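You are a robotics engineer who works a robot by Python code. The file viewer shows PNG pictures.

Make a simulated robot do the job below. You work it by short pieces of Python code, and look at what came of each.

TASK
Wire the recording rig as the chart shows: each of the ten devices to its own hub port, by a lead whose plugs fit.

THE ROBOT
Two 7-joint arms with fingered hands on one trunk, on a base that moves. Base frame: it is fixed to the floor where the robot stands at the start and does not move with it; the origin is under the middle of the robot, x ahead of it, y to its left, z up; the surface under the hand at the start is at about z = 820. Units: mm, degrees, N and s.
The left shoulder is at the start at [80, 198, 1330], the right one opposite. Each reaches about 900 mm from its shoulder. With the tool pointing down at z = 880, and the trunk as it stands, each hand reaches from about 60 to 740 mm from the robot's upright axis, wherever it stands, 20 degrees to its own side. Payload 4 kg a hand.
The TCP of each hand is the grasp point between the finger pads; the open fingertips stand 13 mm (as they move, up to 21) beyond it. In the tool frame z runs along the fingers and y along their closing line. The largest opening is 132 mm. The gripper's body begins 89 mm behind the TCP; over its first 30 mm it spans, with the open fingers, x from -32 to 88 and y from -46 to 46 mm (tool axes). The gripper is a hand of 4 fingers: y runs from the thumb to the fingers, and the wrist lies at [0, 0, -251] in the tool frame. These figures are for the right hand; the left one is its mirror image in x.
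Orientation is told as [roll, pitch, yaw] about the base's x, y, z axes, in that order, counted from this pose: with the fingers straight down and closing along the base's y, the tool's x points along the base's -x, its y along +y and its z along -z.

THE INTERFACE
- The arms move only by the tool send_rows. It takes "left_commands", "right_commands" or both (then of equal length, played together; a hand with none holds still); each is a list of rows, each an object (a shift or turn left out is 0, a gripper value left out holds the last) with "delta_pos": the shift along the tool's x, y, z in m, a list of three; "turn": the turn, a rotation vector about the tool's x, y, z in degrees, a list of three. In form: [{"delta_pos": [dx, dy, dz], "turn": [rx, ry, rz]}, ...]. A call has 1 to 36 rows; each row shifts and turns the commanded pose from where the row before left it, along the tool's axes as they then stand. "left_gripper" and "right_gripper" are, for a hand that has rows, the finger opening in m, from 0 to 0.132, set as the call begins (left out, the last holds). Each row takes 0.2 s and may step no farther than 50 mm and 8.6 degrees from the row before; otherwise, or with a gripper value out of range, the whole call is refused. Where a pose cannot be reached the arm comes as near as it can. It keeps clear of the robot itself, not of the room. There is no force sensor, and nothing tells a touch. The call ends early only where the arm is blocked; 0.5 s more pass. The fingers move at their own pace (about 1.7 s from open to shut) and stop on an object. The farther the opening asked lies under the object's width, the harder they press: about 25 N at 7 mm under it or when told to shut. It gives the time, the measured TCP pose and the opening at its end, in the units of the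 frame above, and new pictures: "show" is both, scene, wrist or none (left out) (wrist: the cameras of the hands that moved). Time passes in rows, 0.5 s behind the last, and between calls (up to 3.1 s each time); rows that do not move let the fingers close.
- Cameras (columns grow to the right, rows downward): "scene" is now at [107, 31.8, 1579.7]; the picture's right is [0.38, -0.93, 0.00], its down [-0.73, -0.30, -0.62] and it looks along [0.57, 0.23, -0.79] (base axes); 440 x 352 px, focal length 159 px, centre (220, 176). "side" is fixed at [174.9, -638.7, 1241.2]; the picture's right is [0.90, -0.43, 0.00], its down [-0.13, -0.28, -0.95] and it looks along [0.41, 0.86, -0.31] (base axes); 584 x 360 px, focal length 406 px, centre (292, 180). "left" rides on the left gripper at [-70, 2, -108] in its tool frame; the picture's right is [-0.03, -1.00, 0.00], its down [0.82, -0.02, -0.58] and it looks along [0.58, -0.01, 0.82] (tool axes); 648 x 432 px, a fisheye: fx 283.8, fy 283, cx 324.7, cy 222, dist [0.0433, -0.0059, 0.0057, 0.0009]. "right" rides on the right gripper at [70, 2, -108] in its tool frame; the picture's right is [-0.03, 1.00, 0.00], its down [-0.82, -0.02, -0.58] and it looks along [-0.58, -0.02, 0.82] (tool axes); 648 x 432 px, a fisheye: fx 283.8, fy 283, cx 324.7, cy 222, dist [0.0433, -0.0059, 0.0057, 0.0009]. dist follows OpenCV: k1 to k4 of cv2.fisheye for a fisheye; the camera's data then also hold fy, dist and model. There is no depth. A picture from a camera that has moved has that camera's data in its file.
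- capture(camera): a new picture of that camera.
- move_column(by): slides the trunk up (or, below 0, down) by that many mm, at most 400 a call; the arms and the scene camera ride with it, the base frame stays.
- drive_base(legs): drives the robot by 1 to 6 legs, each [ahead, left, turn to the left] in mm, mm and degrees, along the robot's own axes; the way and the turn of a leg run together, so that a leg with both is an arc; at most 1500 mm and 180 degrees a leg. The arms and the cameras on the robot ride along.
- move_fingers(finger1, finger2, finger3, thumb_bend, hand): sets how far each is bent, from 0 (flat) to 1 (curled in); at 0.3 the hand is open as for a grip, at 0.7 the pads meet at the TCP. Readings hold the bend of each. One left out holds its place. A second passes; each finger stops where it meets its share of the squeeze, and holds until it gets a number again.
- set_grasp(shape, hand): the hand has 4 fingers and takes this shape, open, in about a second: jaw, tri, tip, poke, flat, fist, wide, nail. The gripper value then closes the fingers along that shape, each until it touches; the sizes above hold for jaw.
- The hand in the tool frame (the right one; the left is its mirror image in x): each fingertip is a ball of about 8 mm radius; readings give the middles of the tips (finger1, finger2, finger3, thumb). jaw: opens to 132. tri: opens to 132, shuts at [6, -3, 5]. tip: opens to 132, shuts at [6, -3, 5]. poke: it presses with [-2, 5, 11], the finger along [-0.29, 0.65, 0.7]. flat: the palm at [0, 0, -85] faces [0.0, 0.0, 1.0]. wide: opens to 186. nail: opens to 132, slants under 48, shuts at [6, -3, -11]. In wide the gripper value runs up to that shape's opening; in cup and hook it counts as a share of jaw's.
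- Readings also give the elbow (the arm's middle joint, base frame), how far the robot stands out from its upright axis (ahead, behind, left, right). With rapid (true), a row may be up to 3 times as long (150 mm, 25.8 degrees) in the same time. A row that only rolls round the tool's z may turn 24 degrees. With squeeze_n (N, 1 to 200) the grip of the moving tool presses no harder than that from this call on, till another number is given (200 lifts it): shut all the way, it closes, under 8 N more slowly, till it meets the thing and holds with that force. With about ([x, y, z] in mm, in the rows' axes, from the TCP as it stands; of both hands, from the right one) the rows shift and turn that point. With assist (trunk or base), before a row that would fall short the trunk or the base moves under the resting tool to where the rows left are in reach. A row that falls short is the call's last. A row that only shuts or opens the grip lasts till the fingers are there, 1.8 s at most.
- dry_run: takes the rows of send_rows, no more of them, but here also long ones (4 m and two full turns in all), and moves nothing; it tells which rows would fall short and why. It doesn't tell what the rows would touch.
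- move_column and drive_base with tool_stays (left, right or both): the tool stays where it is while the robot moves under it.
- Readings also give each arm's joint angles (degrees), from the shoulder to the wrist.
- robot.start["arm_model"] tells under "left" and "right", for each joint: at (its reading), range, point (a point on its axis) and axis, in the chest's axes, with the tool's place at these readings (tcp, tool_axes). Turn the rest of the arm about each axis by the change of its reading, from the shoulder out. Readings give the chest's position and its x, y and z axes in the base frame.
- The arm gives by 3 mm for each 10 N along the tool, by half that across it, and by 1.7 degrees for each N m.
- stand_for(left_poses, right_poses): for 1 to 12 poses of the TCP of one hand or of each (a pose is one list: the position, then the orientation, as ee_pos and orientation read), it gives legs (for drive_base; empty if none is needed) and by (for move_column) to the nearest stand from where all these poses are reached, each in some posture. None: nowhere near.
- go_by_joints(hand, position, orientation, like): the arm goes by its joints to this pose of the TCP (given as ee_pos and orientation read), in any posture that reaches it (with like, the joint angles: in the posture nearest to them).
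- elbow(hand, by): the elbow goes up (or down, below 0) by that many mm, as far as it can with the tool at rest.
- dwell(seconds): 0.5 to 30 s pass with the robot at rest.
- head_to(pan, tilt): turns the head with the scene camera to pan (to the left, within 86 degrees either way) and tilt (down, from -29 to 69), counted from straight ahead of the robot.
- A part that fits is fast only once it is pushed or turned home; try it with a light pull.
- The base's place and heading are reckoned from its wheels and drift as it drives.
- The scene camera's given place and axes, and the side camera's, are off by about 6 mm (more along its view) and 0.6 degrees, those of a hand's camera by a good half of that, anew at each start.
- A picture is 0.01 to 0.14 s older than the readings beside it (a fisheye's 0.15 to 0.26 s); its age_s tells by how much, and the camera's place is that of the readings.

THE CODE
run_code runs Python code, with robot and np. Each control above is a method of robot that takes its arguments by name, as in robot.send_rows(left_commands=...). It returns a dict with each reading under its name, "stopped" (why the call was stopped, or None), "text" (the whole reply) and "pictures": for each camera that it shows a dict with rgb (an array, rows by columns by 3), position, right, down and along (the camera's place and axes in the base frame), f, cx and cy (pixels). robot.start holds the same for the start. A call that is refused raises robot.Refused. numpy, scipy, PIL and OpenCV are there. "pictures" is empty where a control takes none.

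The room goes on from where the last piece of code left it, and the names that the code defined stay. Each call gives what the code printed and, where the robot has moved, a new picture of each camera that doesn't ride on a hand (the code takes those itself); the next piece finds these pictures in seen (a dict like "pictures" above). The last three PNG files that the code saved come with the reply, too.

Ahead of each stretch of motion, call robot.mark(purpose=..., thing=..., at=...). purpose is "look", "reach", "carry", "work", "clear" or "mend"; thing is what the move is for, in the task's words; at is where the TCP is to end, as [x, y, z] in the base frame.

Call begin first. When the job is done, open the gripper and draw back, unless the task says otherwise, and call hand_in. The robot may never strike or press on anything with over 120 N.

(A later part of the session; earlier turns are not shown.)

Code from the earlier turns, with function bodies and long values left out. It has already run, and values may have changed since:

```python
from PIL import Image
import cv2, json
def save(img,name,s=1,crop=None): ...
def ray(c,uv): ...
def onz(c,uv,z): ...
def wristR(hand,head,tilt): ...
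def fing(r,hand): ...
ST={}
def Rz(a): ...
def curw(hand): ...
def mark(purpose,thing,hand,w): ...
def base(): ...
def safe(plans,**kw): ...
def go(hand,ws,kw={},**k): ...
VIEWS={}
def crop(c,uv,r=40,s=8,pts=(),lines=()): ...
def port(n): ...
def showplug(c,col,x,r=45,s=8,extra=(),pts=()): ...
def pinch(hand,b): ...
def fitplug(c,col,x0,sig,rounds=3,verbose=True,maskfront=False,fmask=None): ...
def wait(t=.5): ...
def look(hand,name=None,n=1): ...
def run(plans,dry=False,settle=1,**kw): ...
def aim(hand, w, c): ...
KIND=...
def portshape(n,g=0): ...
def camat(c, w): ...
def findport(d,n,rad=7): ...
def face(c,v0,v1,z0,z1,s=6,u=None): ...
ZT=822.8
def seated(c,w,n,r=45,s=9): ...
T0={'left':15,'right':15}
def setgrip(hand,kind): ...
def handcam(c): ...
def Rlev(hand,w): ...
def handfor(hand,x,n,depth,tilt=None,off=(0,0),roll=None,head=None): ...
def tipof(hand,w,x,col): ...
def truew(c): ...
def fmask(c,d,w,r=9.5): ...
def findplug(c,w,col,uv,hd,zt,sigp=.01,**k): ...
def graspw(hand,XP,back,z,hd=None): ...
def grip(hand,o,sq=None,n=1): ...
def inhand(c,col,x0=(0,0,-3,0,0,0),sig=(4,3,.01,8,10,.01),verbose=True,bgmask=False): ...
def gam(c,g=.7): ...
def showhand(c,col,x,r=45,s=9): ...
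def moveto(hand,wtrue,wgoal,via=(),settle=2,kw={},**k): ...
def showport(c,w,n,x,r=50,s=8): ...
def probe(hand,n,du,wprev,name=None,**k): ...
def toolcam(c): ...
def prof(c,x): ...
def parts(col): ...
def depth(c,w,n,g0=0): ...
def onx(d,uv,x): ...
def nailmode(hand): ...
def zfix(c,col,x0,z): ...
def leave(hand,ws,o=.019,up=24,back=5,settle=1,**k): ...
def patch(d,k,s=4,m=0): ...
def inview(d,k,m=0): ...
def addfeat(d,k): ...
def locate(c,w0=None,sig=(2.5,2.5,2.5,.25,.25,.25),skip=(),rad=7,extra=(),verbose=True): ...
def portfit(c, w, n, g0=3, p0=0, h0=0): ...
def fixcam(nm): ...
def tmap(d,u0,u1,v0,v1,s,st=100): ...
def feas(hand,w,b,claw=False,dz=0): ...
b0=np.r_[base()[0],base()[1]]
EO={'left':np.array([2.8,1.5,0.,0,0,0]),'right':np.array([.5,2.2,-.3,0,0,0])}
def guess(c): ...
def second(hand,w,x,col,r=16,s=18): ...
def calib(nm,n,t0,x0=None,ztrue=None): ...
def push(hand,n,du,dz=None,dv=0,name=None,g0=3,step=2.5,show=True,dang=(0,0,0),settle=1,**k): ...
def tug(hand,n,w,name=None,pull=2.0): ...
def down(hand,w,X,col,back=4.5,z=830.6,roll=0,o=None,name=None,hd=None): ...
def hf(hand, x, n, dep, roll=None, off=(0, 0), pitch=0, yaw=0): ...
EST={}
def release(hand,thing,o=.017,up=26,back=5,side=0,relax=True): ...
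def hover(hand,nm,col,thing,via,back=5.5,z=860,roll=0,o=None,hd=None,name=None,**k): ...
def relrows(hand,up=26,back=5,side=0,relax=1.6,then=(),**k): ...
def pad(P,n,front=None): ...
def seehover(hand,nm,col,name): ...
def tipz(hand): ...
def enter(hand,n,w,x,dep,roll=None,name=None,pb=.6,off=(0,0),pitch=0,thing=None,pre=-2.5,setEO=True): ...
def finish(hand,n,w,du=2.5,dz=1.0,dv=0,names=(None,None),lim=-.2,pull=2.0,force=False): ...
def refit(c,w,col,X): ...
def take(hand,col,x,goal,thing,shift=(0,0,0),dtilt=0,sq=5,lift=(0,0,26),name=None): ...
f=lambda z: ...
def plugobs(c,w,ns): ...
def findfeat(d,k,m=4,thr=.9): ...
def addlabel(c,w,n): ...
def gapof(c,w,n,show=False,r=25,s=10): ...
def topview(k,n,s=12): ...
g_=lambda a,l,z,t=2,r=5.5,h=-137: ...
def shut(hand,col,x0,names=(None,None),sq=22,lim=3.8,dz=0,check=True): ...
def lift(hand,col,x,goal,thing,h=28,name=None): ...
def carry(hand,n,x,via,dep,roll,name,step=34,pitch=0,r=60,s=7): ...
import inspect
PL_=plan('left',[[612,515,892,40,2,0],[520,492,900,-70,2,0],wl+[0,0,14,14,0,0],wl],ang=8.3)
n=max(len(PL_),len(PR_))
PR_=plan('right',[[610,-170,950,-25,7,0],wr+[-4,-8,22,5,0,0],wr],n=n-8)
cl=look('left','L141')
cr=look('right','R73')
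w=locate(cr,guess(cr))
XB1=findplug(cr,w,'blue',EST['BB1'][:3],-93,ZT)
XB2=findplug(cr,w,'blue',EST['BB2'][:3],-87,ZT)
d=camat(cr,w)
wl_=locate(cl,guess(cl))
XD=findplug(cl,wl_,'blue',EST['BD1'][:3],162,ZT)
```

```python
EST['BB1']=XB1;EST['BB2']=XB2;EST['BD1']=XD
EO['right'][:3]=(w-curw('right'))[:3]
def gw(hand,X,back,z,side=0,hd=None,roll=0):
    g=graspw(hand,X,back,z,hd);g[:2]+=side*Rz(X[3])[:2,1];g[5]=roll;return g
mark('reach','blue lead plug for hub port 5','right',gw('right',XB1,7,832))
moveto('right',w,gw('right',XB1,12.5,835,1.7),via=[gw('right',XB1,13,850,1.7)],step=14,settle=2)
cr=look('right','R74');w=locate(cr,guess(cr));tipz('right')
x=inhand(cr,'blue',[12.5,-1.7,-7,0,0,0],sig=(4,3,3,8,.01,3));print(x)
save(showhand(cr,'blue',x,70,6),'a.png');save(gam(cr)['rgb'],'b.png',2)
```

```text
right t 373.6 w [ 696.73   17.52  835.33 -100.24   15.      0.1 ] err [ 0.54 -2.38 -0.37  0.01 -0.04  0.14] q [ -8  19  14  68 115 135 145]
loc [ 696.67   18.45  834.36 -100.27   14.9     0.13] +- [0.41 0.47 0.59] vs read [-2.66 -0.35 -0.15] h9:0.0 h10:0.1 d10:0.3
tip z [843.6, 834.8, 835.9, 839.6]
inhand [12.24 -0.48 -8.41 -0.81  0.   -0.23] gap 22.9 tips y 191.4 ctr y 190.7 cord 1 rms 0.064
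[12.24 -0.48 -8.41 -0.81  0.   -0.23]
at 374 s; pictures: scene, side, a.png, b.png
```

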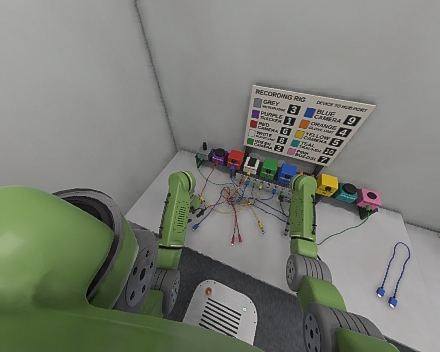

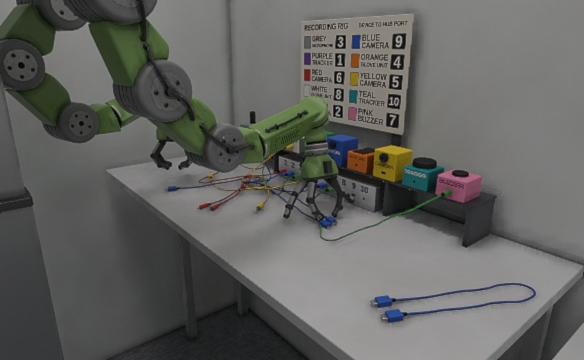

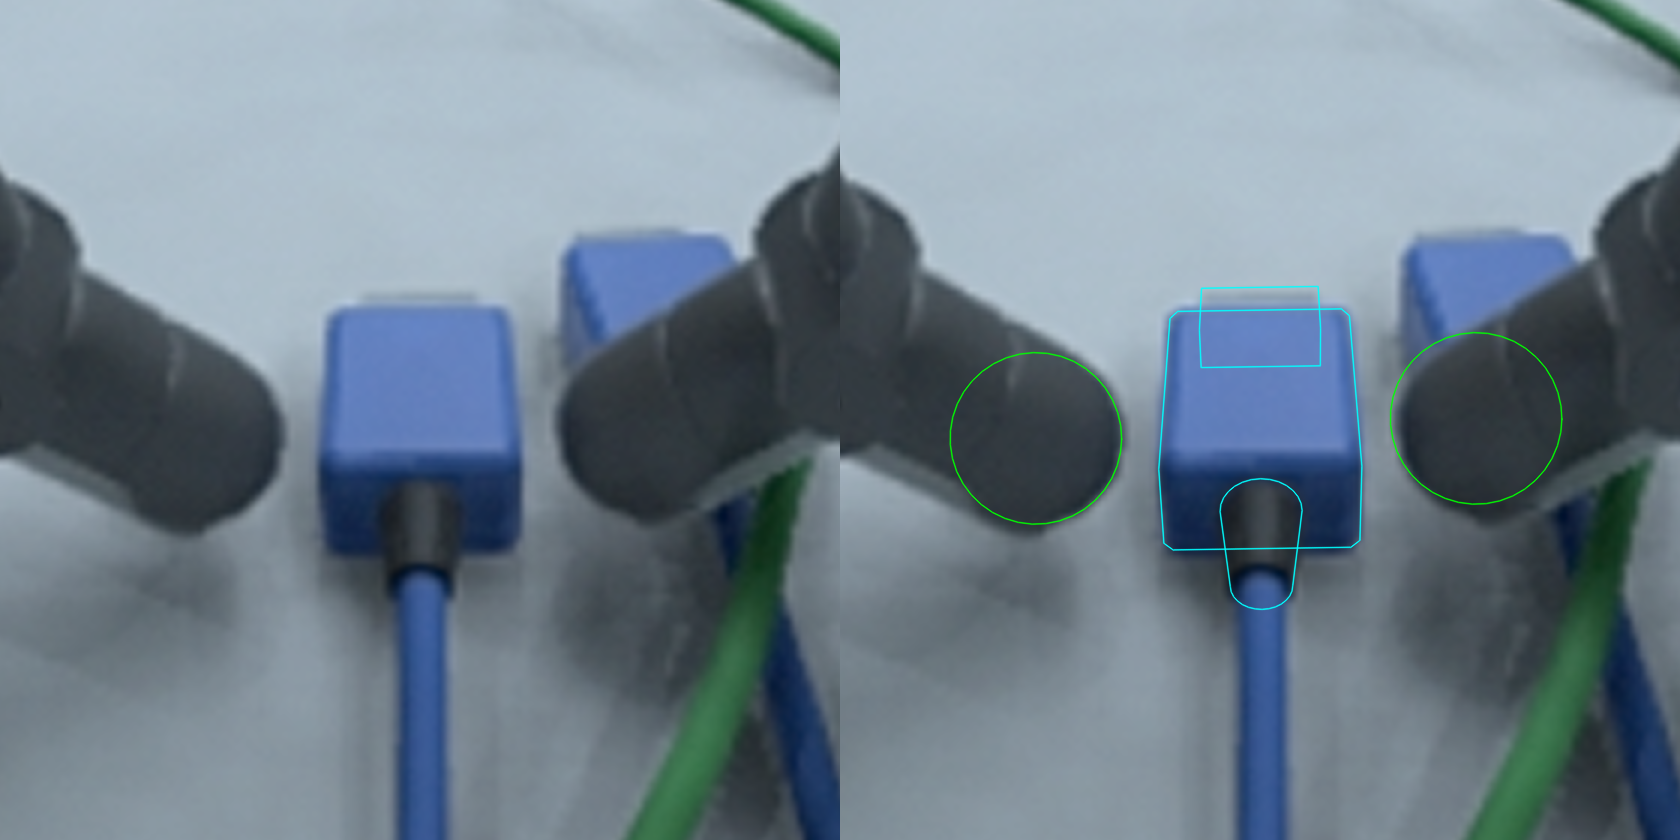

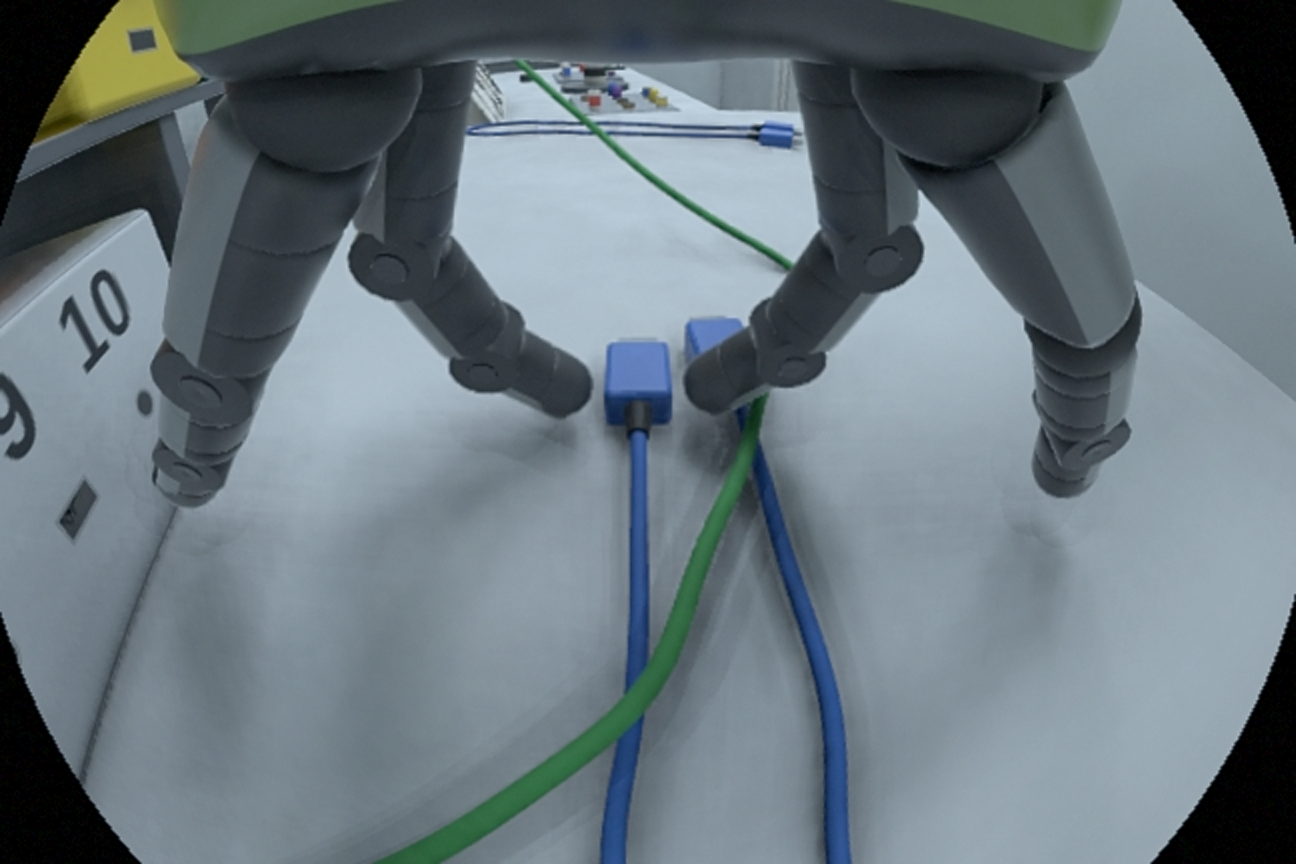

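```python
w0=curw('right');Rh=Rz(w0[3])
f=lambda a,b,c_:w0+np.r_[Rh@[a,b,c_],0,0,0]
safe({'right':np.array([f(.3,1.0,-3),f(1.5,1.3,-4.6),f(5,1.3,-4.9)])},settle=2)
cr=look('right','R75');w=locate(cr,guess(cr));tipz('right')
x=inhand(cr,'blue',[7.2,-1.7,-3.8,0,0,0],sig=(4,3,3,8,.01,3));print(x)
save(showhand(cr,'blue',x,70,6),'a.png')
```

```text
right t 374.6 w [ 698.6    13.78  829.13 -100.24   15.      0.1 ] err [ 2.02 -0.98 -1.67  0.01 -0.04  0.14] q [ -7  20  14  68 116 133 146]
loc [ 698.24   13.9   829.72 -100.24   14.9     0.14] +- [0.4  0.45 0.59] vs read [-2.23 -0.31  0.38] h9:0.0 h10:0.2 d10:0.3
tip z [837.8, 828.6, 829.7, 833.4]
inhand [ 8.09 -2.8  -3.67 -1.01  0.   -0.57] gap 24.2 tips y 191.3 ctr y 188.0 cord 1 rms 0.074
[ 8.09 -2.8  -3.67 -1.01  0.   -0.57]
at 375 s; pictures: scene, side, a.png
```

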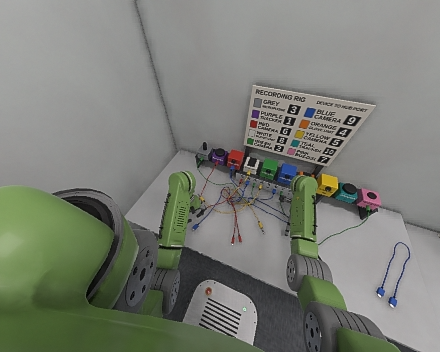

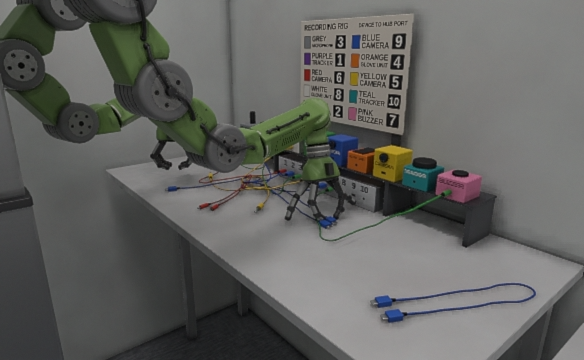

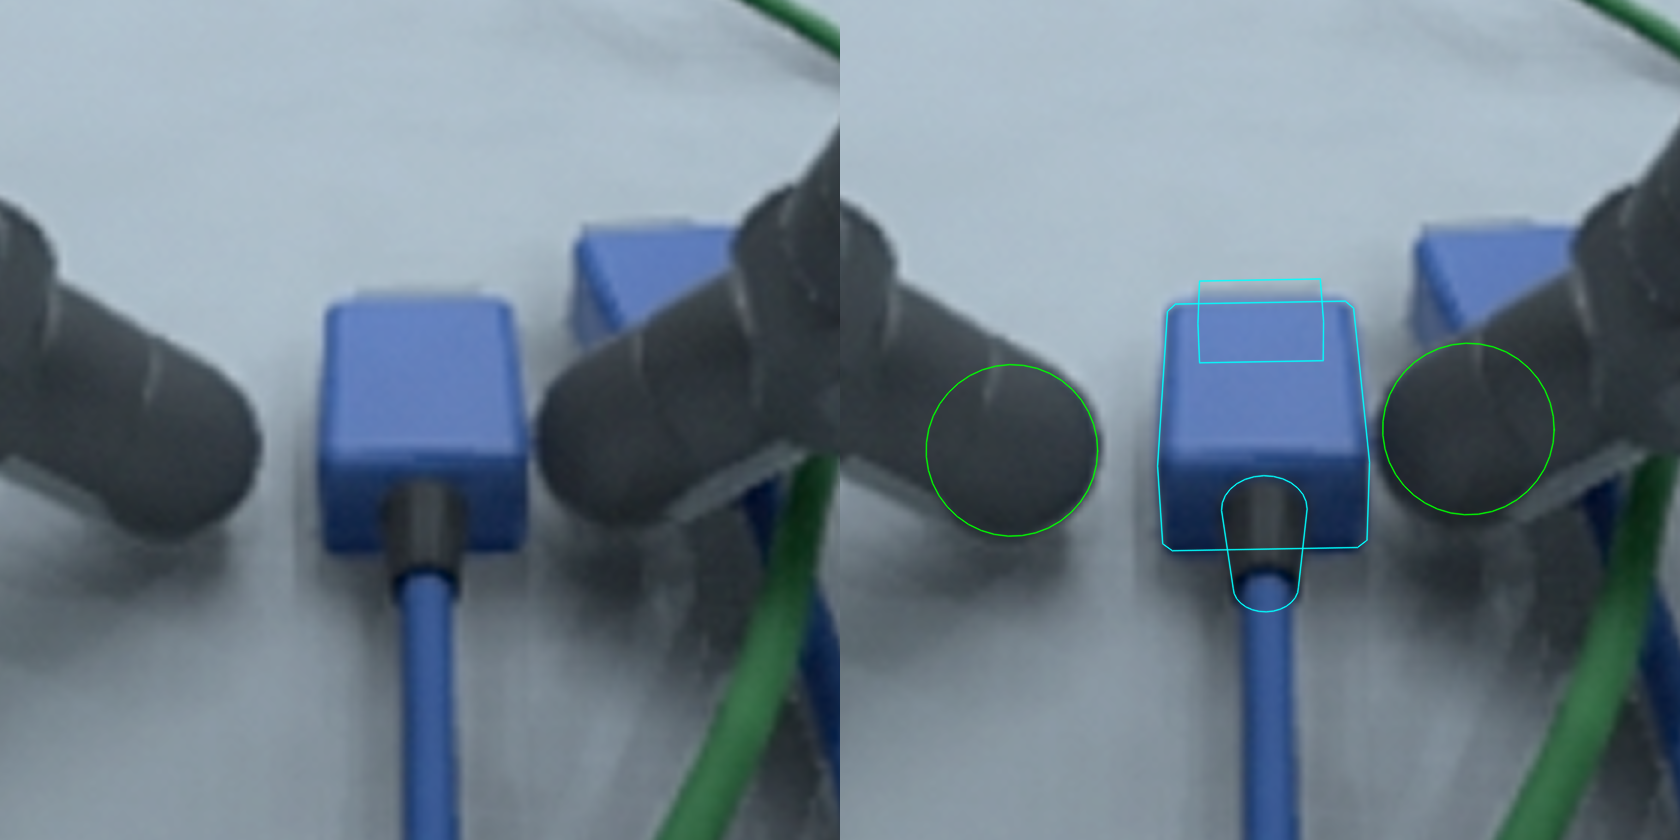

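```python
w0=curw('right')
safe({'right':np.array([f(1.0,-1.5,-.7)])},settle=0)
pinch('right',.78);tipz('right')
cr=look('right','R76')
x=inhand(cr,'blue',[7,-1.2,-3.2,-1,0,0],sig=(4,3,3,8,1.5,3));print(x)
save(showhand(cr,'blue',x,70,6),'a.png')
```

```text
right t 375.3 w [ 698.14   13.58  829.63 -100.24   15.      0.1 ] err [ 3.21 -0.46 -0.47  0.01 -0.04  0.14] q [ -7  20  14  68 116 133 145]
right fingers 186.8 [0.0, 0.69, 0.65, 0.3] [[18.0, 104.9, -13.4], [-17.9, 11.1, 2.7], [-17.5, -17.1, 4.0], [18.8, -98.7, -9.5]] None
tip z [839.2, 832.7, 831.3, 834.8]
inhand [ 7.02 -2.75 -1.45  0.45  0.18  5.15] gap 15.6 tips y 186.0 ctr y 185.8 cord 4 rms 0.082
[ 7.02 -2.75 -1.45  0.45  0.18  5.15]
at 376 s; pictures: scene, side, a.png
```

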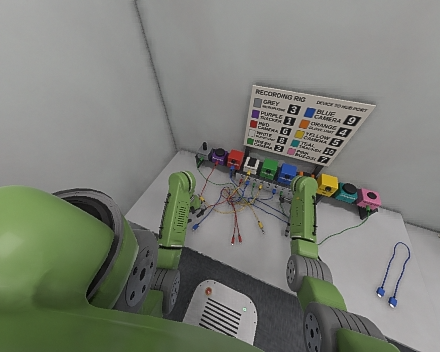

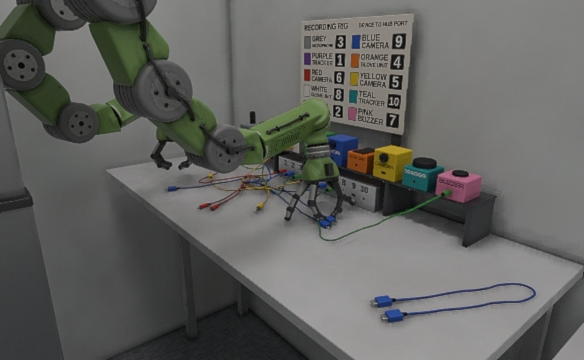

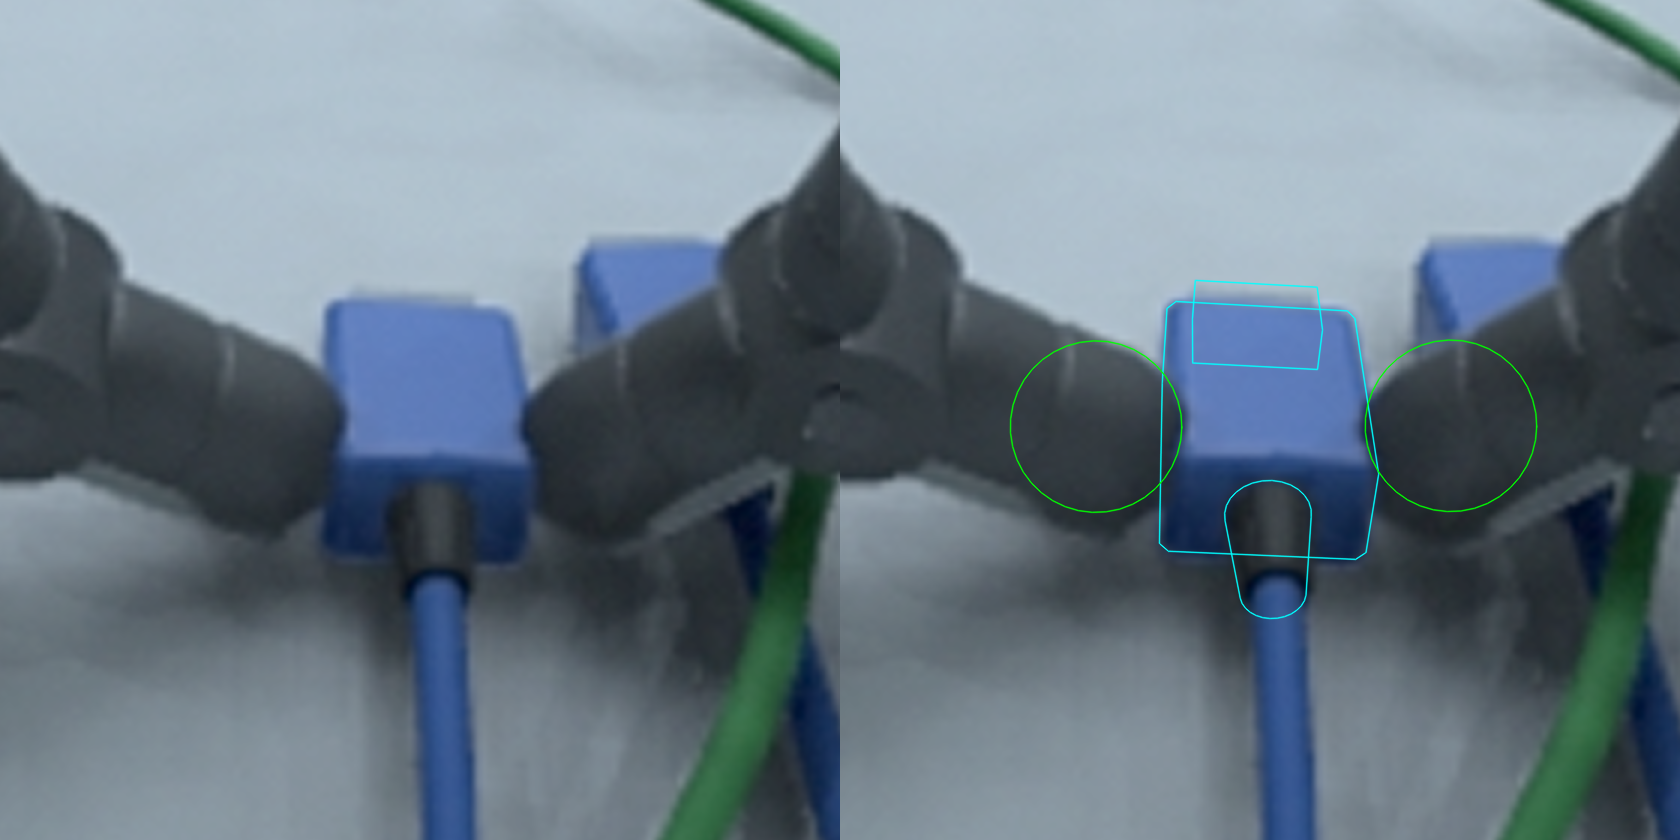

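```python
cr,x=lift('right','blue',x,'h5','blue lead plug to hub port 5',h=34,name='R77');print(x)
save(gam(cr)['rgb'],'b.png',1.5)
```

```text
right t 377.7 w [ 697.78   11.2   864.1  -100.21   14.9     0.19] err [ 2.85 -2.84 -0.    0.03 -0.14  0.23] q [ -7  18  19  69 109 142 137]
inhand [ 8.31 -2.89 -2.01  0.89  0.83  5.62] gap 15.9 tips y 186.2 ctr y 185.3 cord 3 rms 0.076
right fingers 186.8 [0.0, 0.69, 0.65, 0.3] [[18.0, 104.9, -13.4], [-17.9, 11.1, 2.7], [-17.5, -17.1, 4.0], [18.8, -98.7, -9.5]] None
[ 8.31 -2.89 -2.01  0.89  0.83  5.62]
at 378 s; pictures: scene, side, a.png, b.png
```

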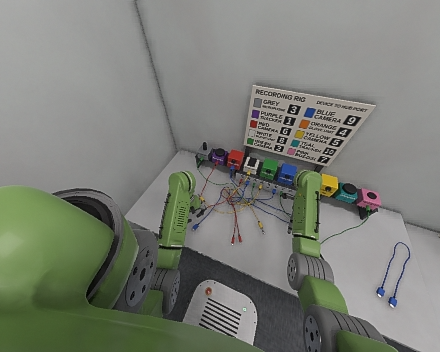

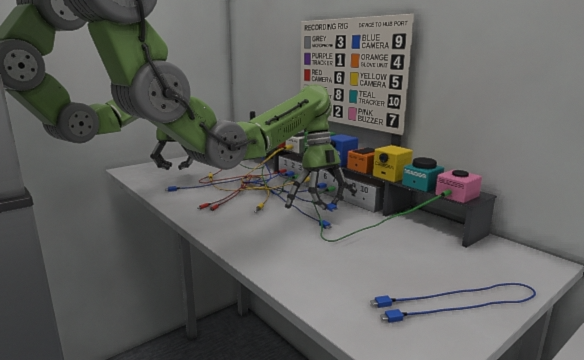

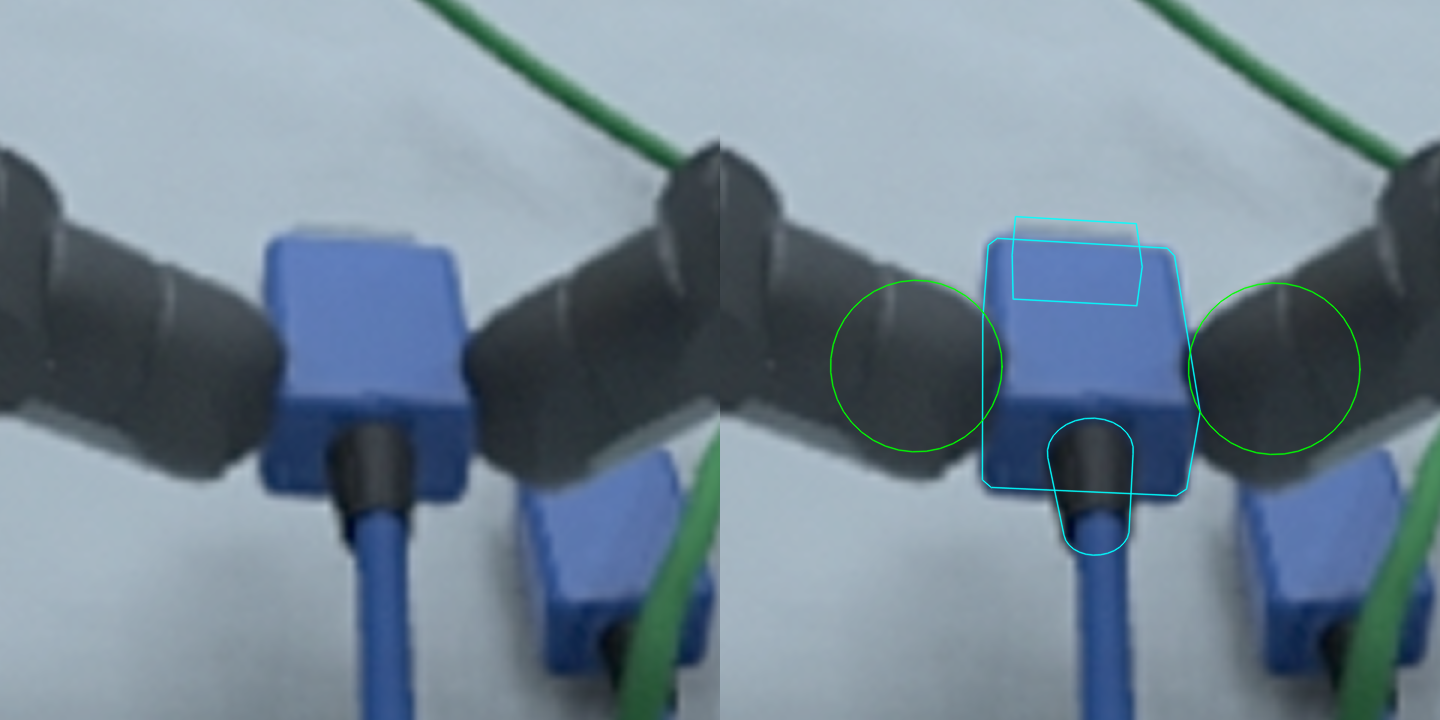

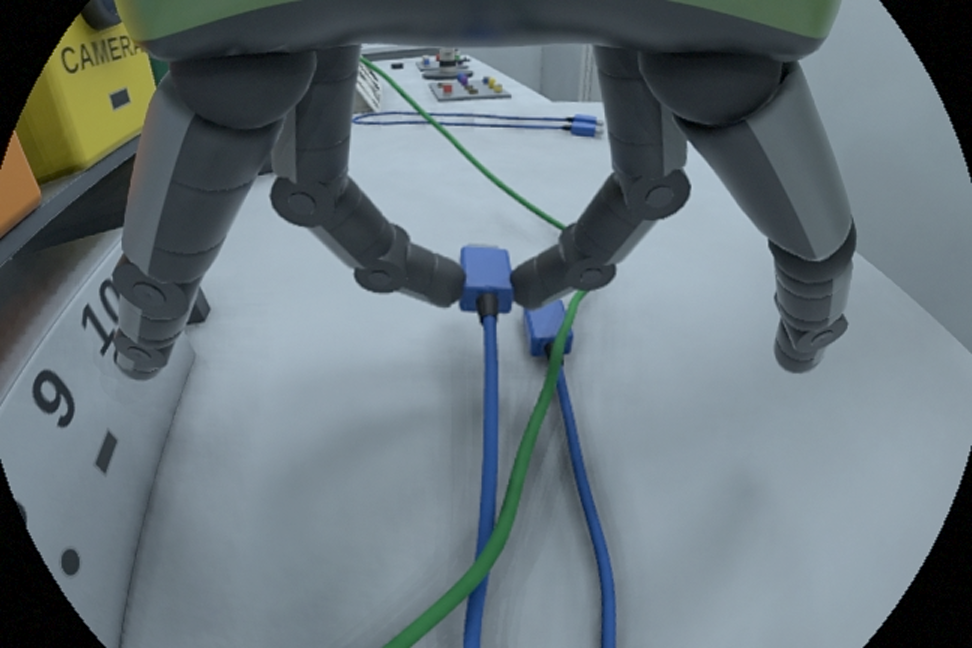

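```python
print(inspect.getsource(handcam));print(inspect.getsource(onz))
hc=handcam(cr)
save(crop(gam(hc),[325,165],150,4),'a.png')
print(hc['position'],hc['along'],cr.get('x'),cr.get('RF'))
# earlier claw views for comparison
print([k for k,v in VIEWS.items() if k[0]=='R' and abs(v['tips'][0][1])>90])
```

```text
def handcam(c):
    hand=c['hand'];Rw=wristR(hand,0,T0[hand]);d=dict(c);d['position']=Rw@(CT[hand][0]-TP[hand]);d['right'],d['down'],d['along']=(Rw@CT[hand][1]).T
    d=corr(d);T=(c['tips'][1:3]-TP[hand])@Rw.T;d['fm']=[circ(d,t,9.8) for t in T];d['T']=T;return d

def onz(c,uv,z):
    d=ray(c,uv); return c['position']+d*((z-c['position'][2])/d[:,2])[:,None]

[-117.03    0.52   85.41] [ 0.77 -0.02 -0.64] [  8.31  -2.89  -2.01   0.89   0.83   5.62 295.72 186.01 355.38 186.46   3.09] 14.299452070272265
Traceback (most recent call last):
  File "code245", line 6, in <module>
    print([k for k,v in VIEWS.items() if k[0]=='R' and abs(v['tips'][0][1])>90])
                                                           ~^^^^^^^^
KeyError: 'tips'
at 378 s; pictures: a.png
```

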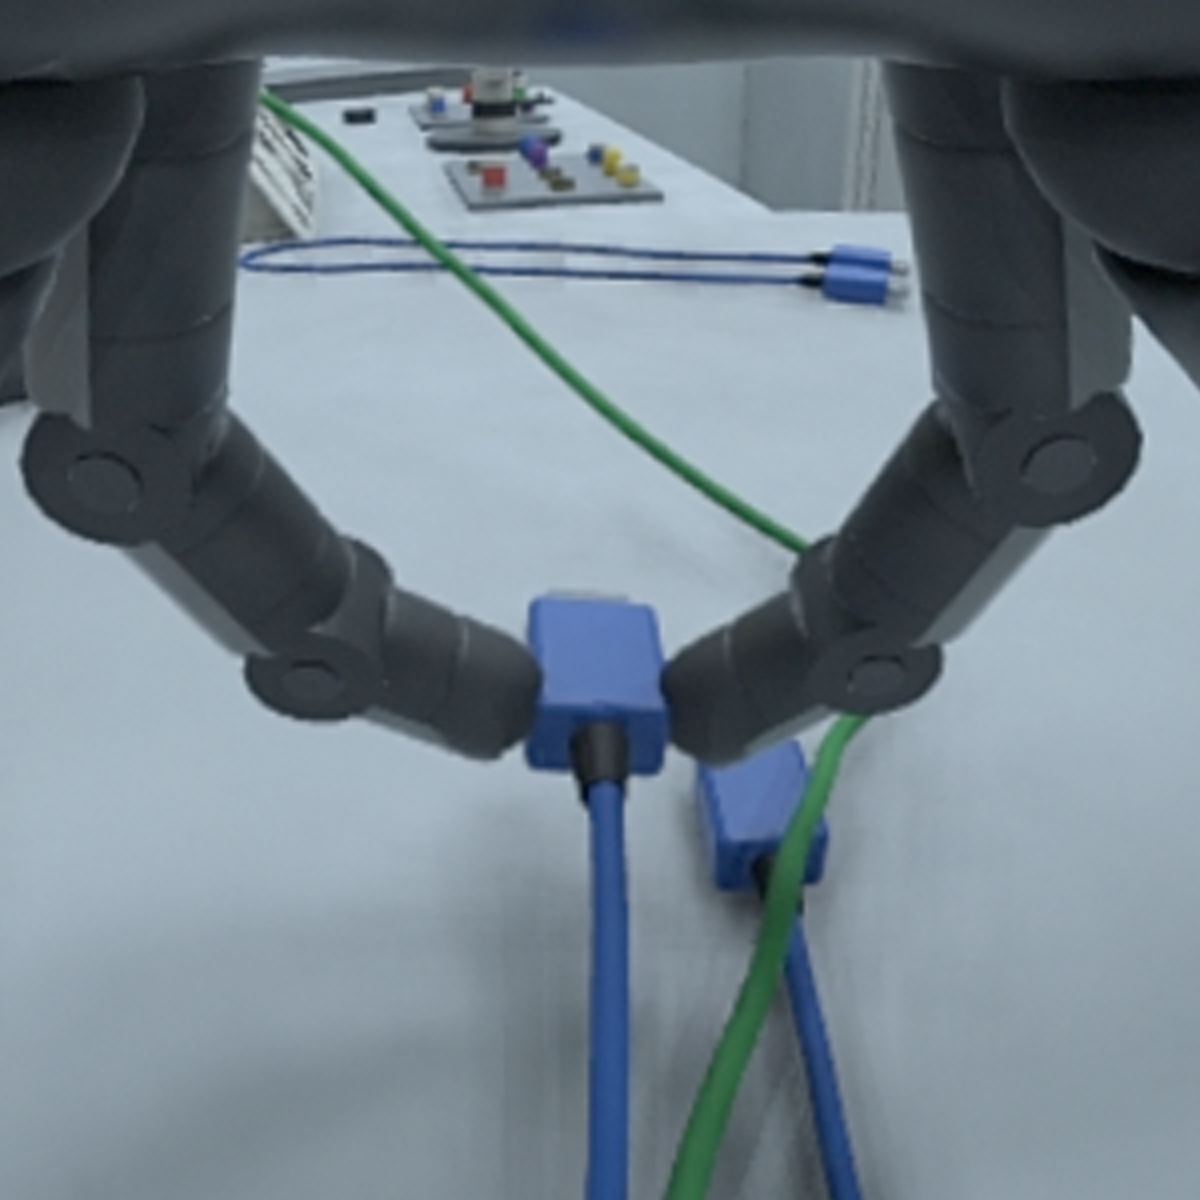

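```python
Rw=wristR('right',0,T0['right']);nrm=Rw[:,0]  # tool x in hand frame
def onplane(uv,off):
    d_=ray(hc,np.array([uv],float))[0];t=(off-hc['position']@nrm)/(d_@nrm);return hc['position']+t*d_
px=lambda X,Y:[175+X/4,15+Y/4]
for off in (9,10.5,12):
    print('off',off)
    for nm,p in dict(DL=(313,678),DLo=(245,672),DR=(877,675),DRo=(943,665),PL=(104,483),PR=(1058,460)).items():
        P=onplane(px(*p),off)-off*nrm;print('  ',nm,P.round(1))
for nm,p in dict(BL=(295.72,186.01),BR=(355.38,186.46)).items(): print(nm,onplane(p,0).round(1))
# mid lines of the distal links and of the joints
for nm,p in dict(L1=(440,668),L2=(385,648),LD=(322,625),R1=(752,680),R2=(805,652),RD=(862,622)).items(): print(nm,onplane(px(*p),0).round(1))
print(hc['T'])
```

```text
off 9
   DL [-4.5 29.2 16.7]
   DLo [-4.9 36.8 18.1]
   DR [ -4.1 -34.6  15.4]
   DRo [ -4.6 -42.2  17.1]
   PL [-12.2  44.5  45.6]
   PR [-12.4 -46.7  46.5]
off 10.5
   DL [-4.9 28.7 18.4]
   DLo [-5.3 36.2 19.8]
   DR [ -4.6 -34.   17.1]
   DRo [ -5.  -41.4  18.8]
   PL [-12.5  43.7  46.7]
   PR [-12.8 -45.8  47.6]
off 12
   DL [-5.4 28.2 20.1]
   DLo [-5.7 35.5 21.4]
   DR [ -5.  -33.3  18.8]
   DRo [ -5.5 -40.6  20.4]
   PL [-12.8  42.9  47.9]
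   PR [-13.1 -44.9  48.7]
BL [-1.2 11.2  4.6]
BR [ -0.9 -18.7   3.4]
L1 [-2.1 16.3  7.7]
L2 [-3.1 22.5 11.6]
LD [-4.2 29.5 15.8]
R1 [ -1.2 -22.4   4.4]
R2 [ -2.5 -28.4   9.5]
RD [ -3.9 -34.6  14.7]
[[ -0.69  11.1    2.2 ]
 [ -0.74 -17.1    0.84]]
at 378 s; pictures: none, as the robot has not moved
```

```python
def carry2(hand,n,x,via,dep,roll,name,step=30,pitch=0,r=60,s=7,pre=(-14,0,6),kw={}):
    col=KIND[n];wg=hf(hand,x,n,dep,roll=roll,pitch=pitch);print('goal',wg,feas(hand,wg,base()[0]))
    via=[[wg[i] if a is None else a for i,a in enumerate(v)] for v in via]
    go(hand,via+[wg-EO[hand]+np.r_[pre,0,0,0],wg-EO[hand]],step=step,kw=dict(settle=2,**kw));fing(ST,hand)
    c=look(hand,name);w=locate(c,guess(c))
    x=inhand(c,col,x,sig=(4,3,2,8,5,5 if col=='blue' else .01));print('tip',tipof(hand,w,x,col)-port(n))
    save(showport(c,w,n,x,r,s),'a.png');save(gam(c)['rgb'],'b.png',1.5);return c,w,x
EO['right'][:3]=[2.5,1.5,-1]
cr,w,x=carry2('right','h5',x,[[688,62,886,-80,15,0],[712,160,892,-28,15,-2],[752,203,880,-3,None,-4]],-13,-4.3,'R78')
```

```text
goal [786.49 210.98 852.66  -0.89  14.23  -4.3 ] (np.float64(580.339529344261), np.float64(22.416901642725005), np.float64(71.3071451093867))
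right t 381.3 w [786.68 207.98 852.68  -0.99  14.24  -4.46] err [ 2.69 -1.5  -0.97 -0.1   0.01 -0.16] q [-22  24  17  60 135 109  77]
right fingers 186.8 [0.0, 0.69, 0.65, 0.3] [[18.0, 104.9, -13.4], [-17.9, 11.1, 2.7], [-17.5, -17.1, 4.0], [18.8, -98.7, -9.5]] None
loc [788.96 210.2  852.96  -1.    14.27  -4.4 ] +- [0.43 0.17 0.27] vs read [ 0.85 -0.49  0.65] h5:0.0 h8:0.1 orange:0.1 d4:0.1
inhand [ 6.7  -2.82 -1.64  1.59 -2.84  4.54] gap 15.2 tips y 185.8 ctr y 186.5 cord 4 rms 0.074
tip [-12.18  -0.55  -0.65]
at 382 s; pictures: scene, side, a.png, b.png
```

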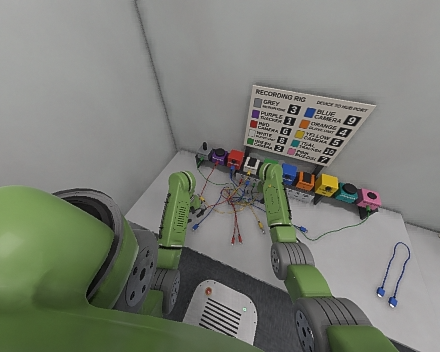

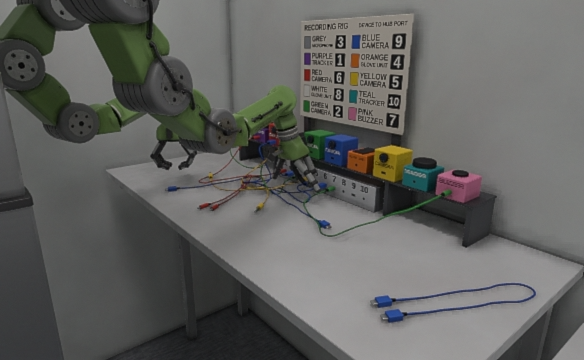

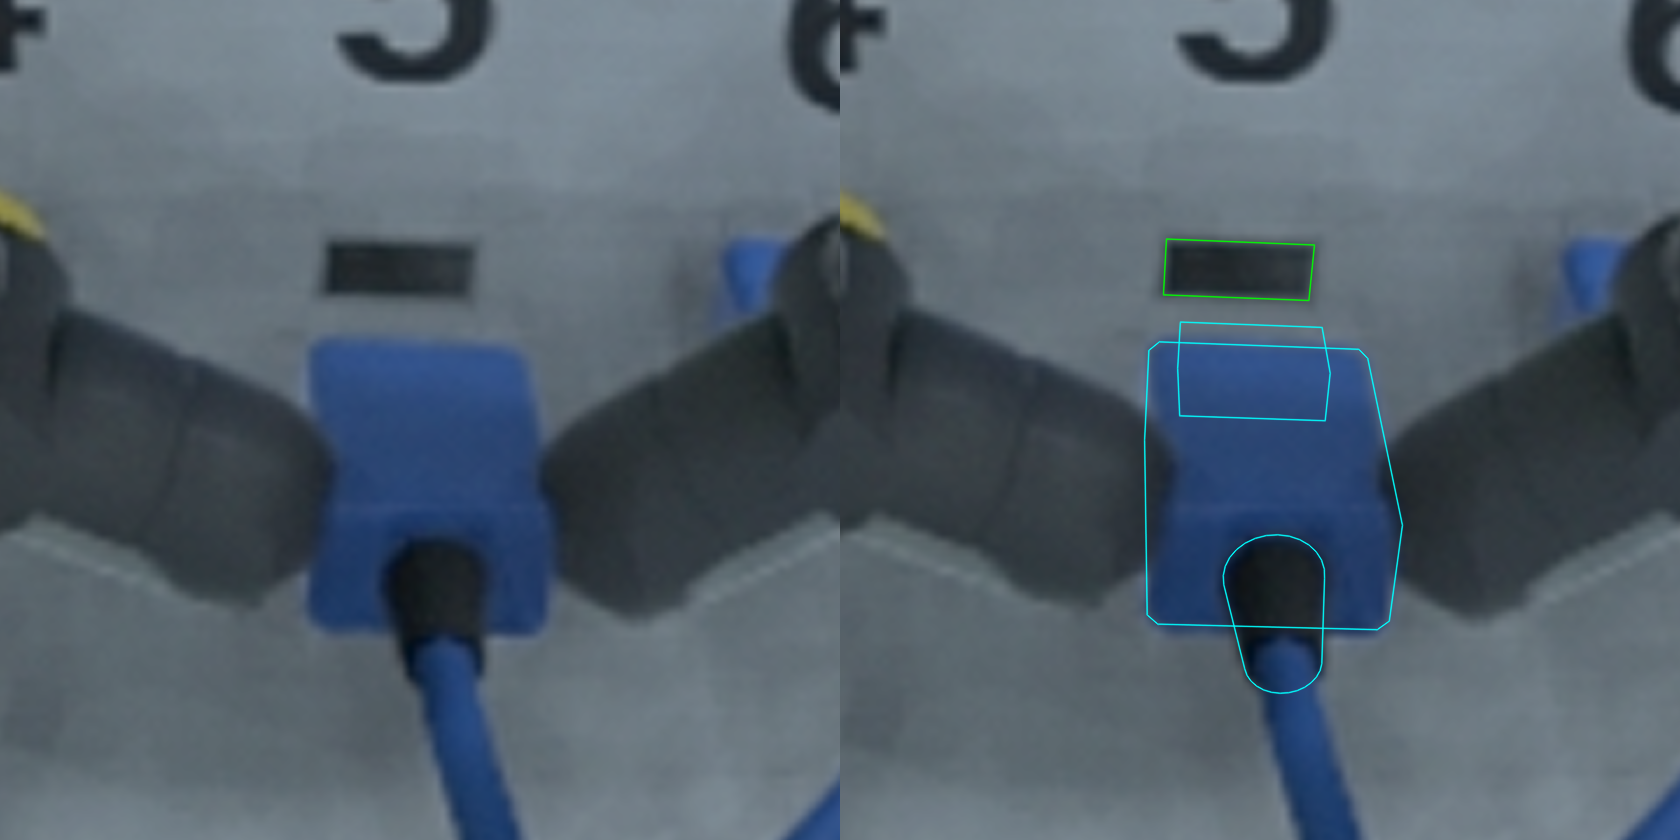

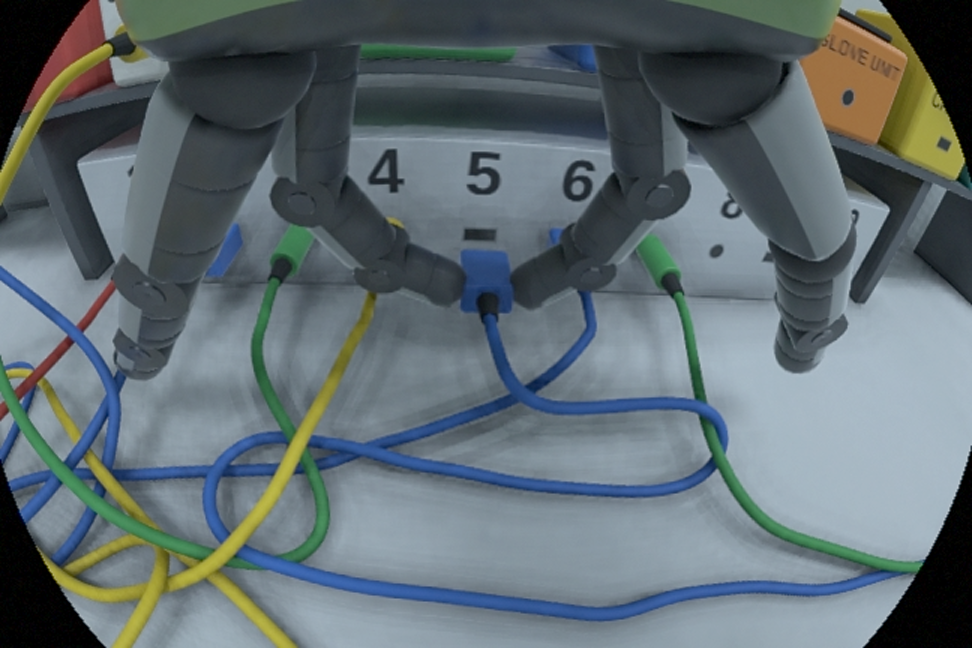

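```python
xa=x.copy();xa[[0,2]]=[7.4,-2.12];xa[5]=4.9
cr,w,X,x2=enter('right','h5',w,xa,3.5,roll=-4.3,name='R79',pb=0,thing='blue lead plug into hub port 5')
```

```text
EO [ 4.98  0.73 -0.7 ]
right t 384.0 w [800.21 210.32 851.59  -1.34  17.64  -4.  ] err [ 1.39  0.09 -1.39  0.14 -0.28  0.2 ] q [-22  25  15  60 137 103  80]
h5 gap 10.2 off [ 1.68 -0.07] yaw,pitch,roll [ 1.7 -4.1  2. ]
w [803.07 211.62 851.42  -1.45  17.73  -4.09] goal [803.8  210.95 852.28  -1.59  17.96  -4.3 ] give [-0.74  0.66 -0.87]
inhand [ 4.39 -2.97 -0.64  2.19 -6.16  3.8 ] gap 15.5 tips y 185.3 ctr y 187.4 cord 6 rms 0.08
tip [-0.36  0.88 -0.88]
at 384 s; pictures: scene, side, a.png
```

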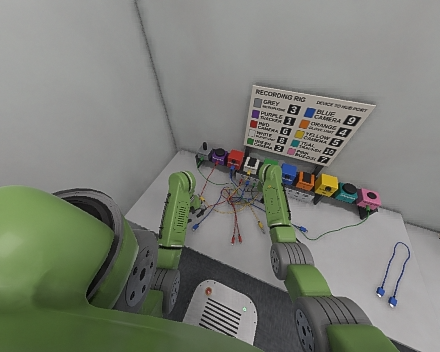

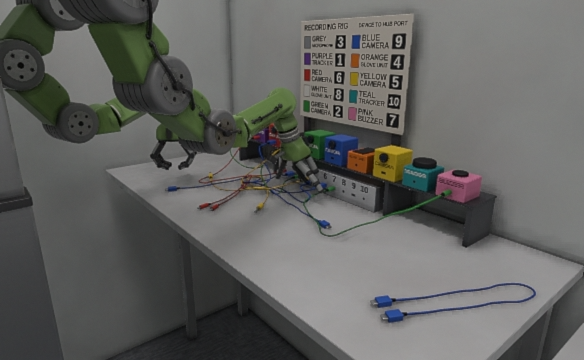

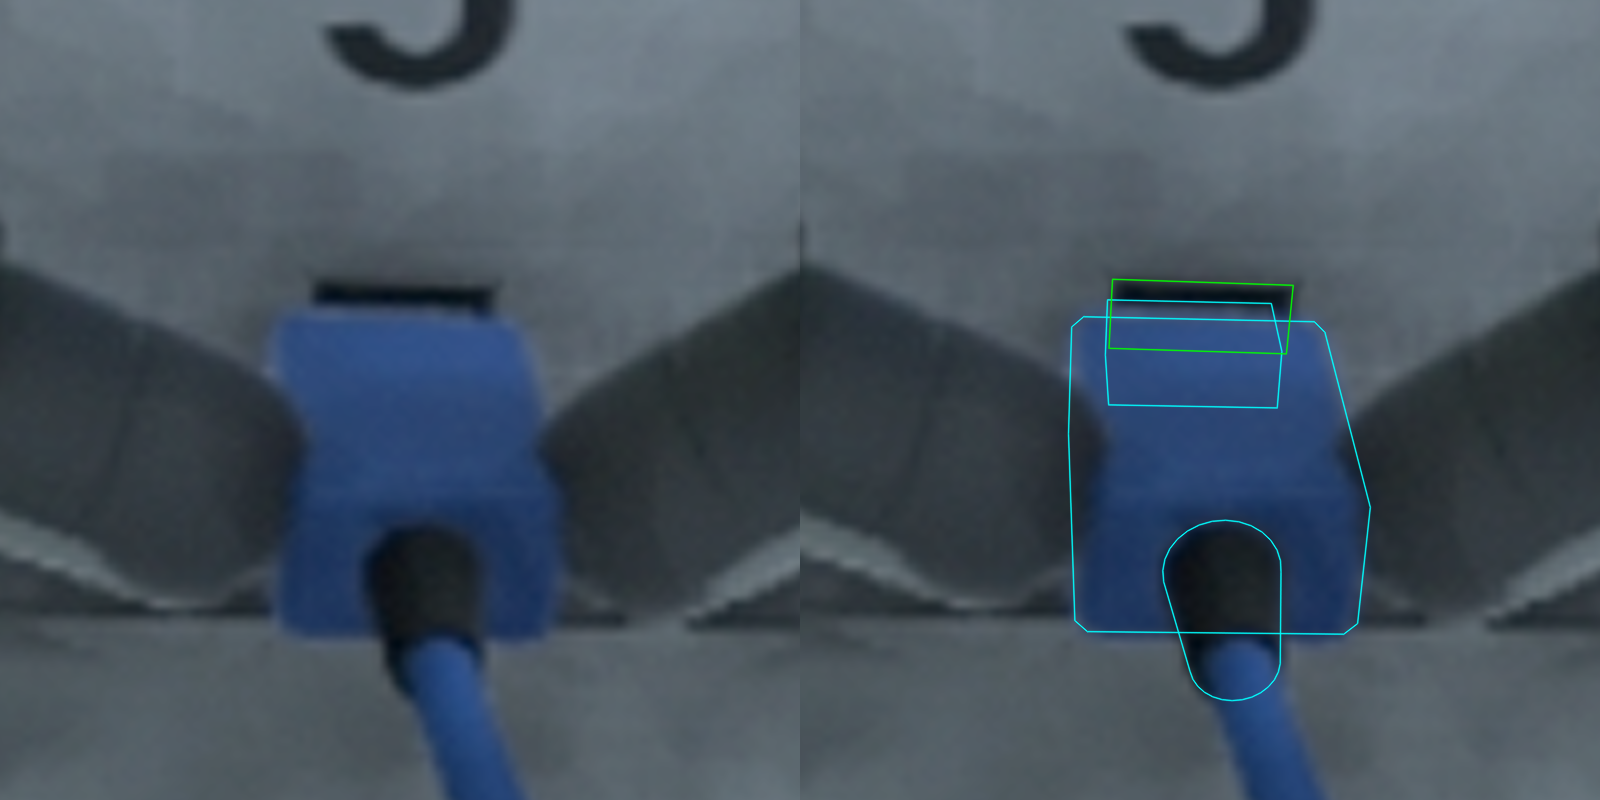

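```python
def stretch(im,lo=1,hi=99.5):
    a=im.astype(float);l,h=np.percentile(a,lo),np.percentile(a,hi);return np.clip((a-l)/(h-l)*255,0,255).astype(np.uint8)
def cmpviews(ks,ctr=(325,185),r=36,s=8):
    out=[]
    for k in ks:
        im=stretch(crop(gam(VIEWS[k]),ctr,r,s)).copy()
        for yy in range(0,2*r,10): im[yy*s,::6]=(255,255,0)
        for xx in range(0,2*r,10): im[::6,xx*s]=(255,255,0)
        cv2.putText(im,k,(5,20),0,.7,(255,0,255),2);out.append(im)
    return np.hstack(out)
save(cmpviews(['R77','R78','R79']),'a.png')
save(gam(cr)['rgb'],'b.png',2)
print(cr['ob'],cr['tips'],VIEWS['R78']['tips'])
```

```text
{'h8': array([488.23, 178.  ]), 'orange': array([574.98,  68.56]), 'd5': array([326.31, 125.4 ])} [[ 18.  104.9 -13.4]
 [-17.9  11.1   2.7]
 [-17.5 -18.3   3.8]
 [ 18.8 -98.7  -9.5]] [[ 18.  104.9 -13.4]
 [-17.9  11.1   2.7]
 [-17.5 -17.1   4. ]
 [ 18.8 -98.7  -9.5]]
at 384 s; pictures: a.png, b.png
```

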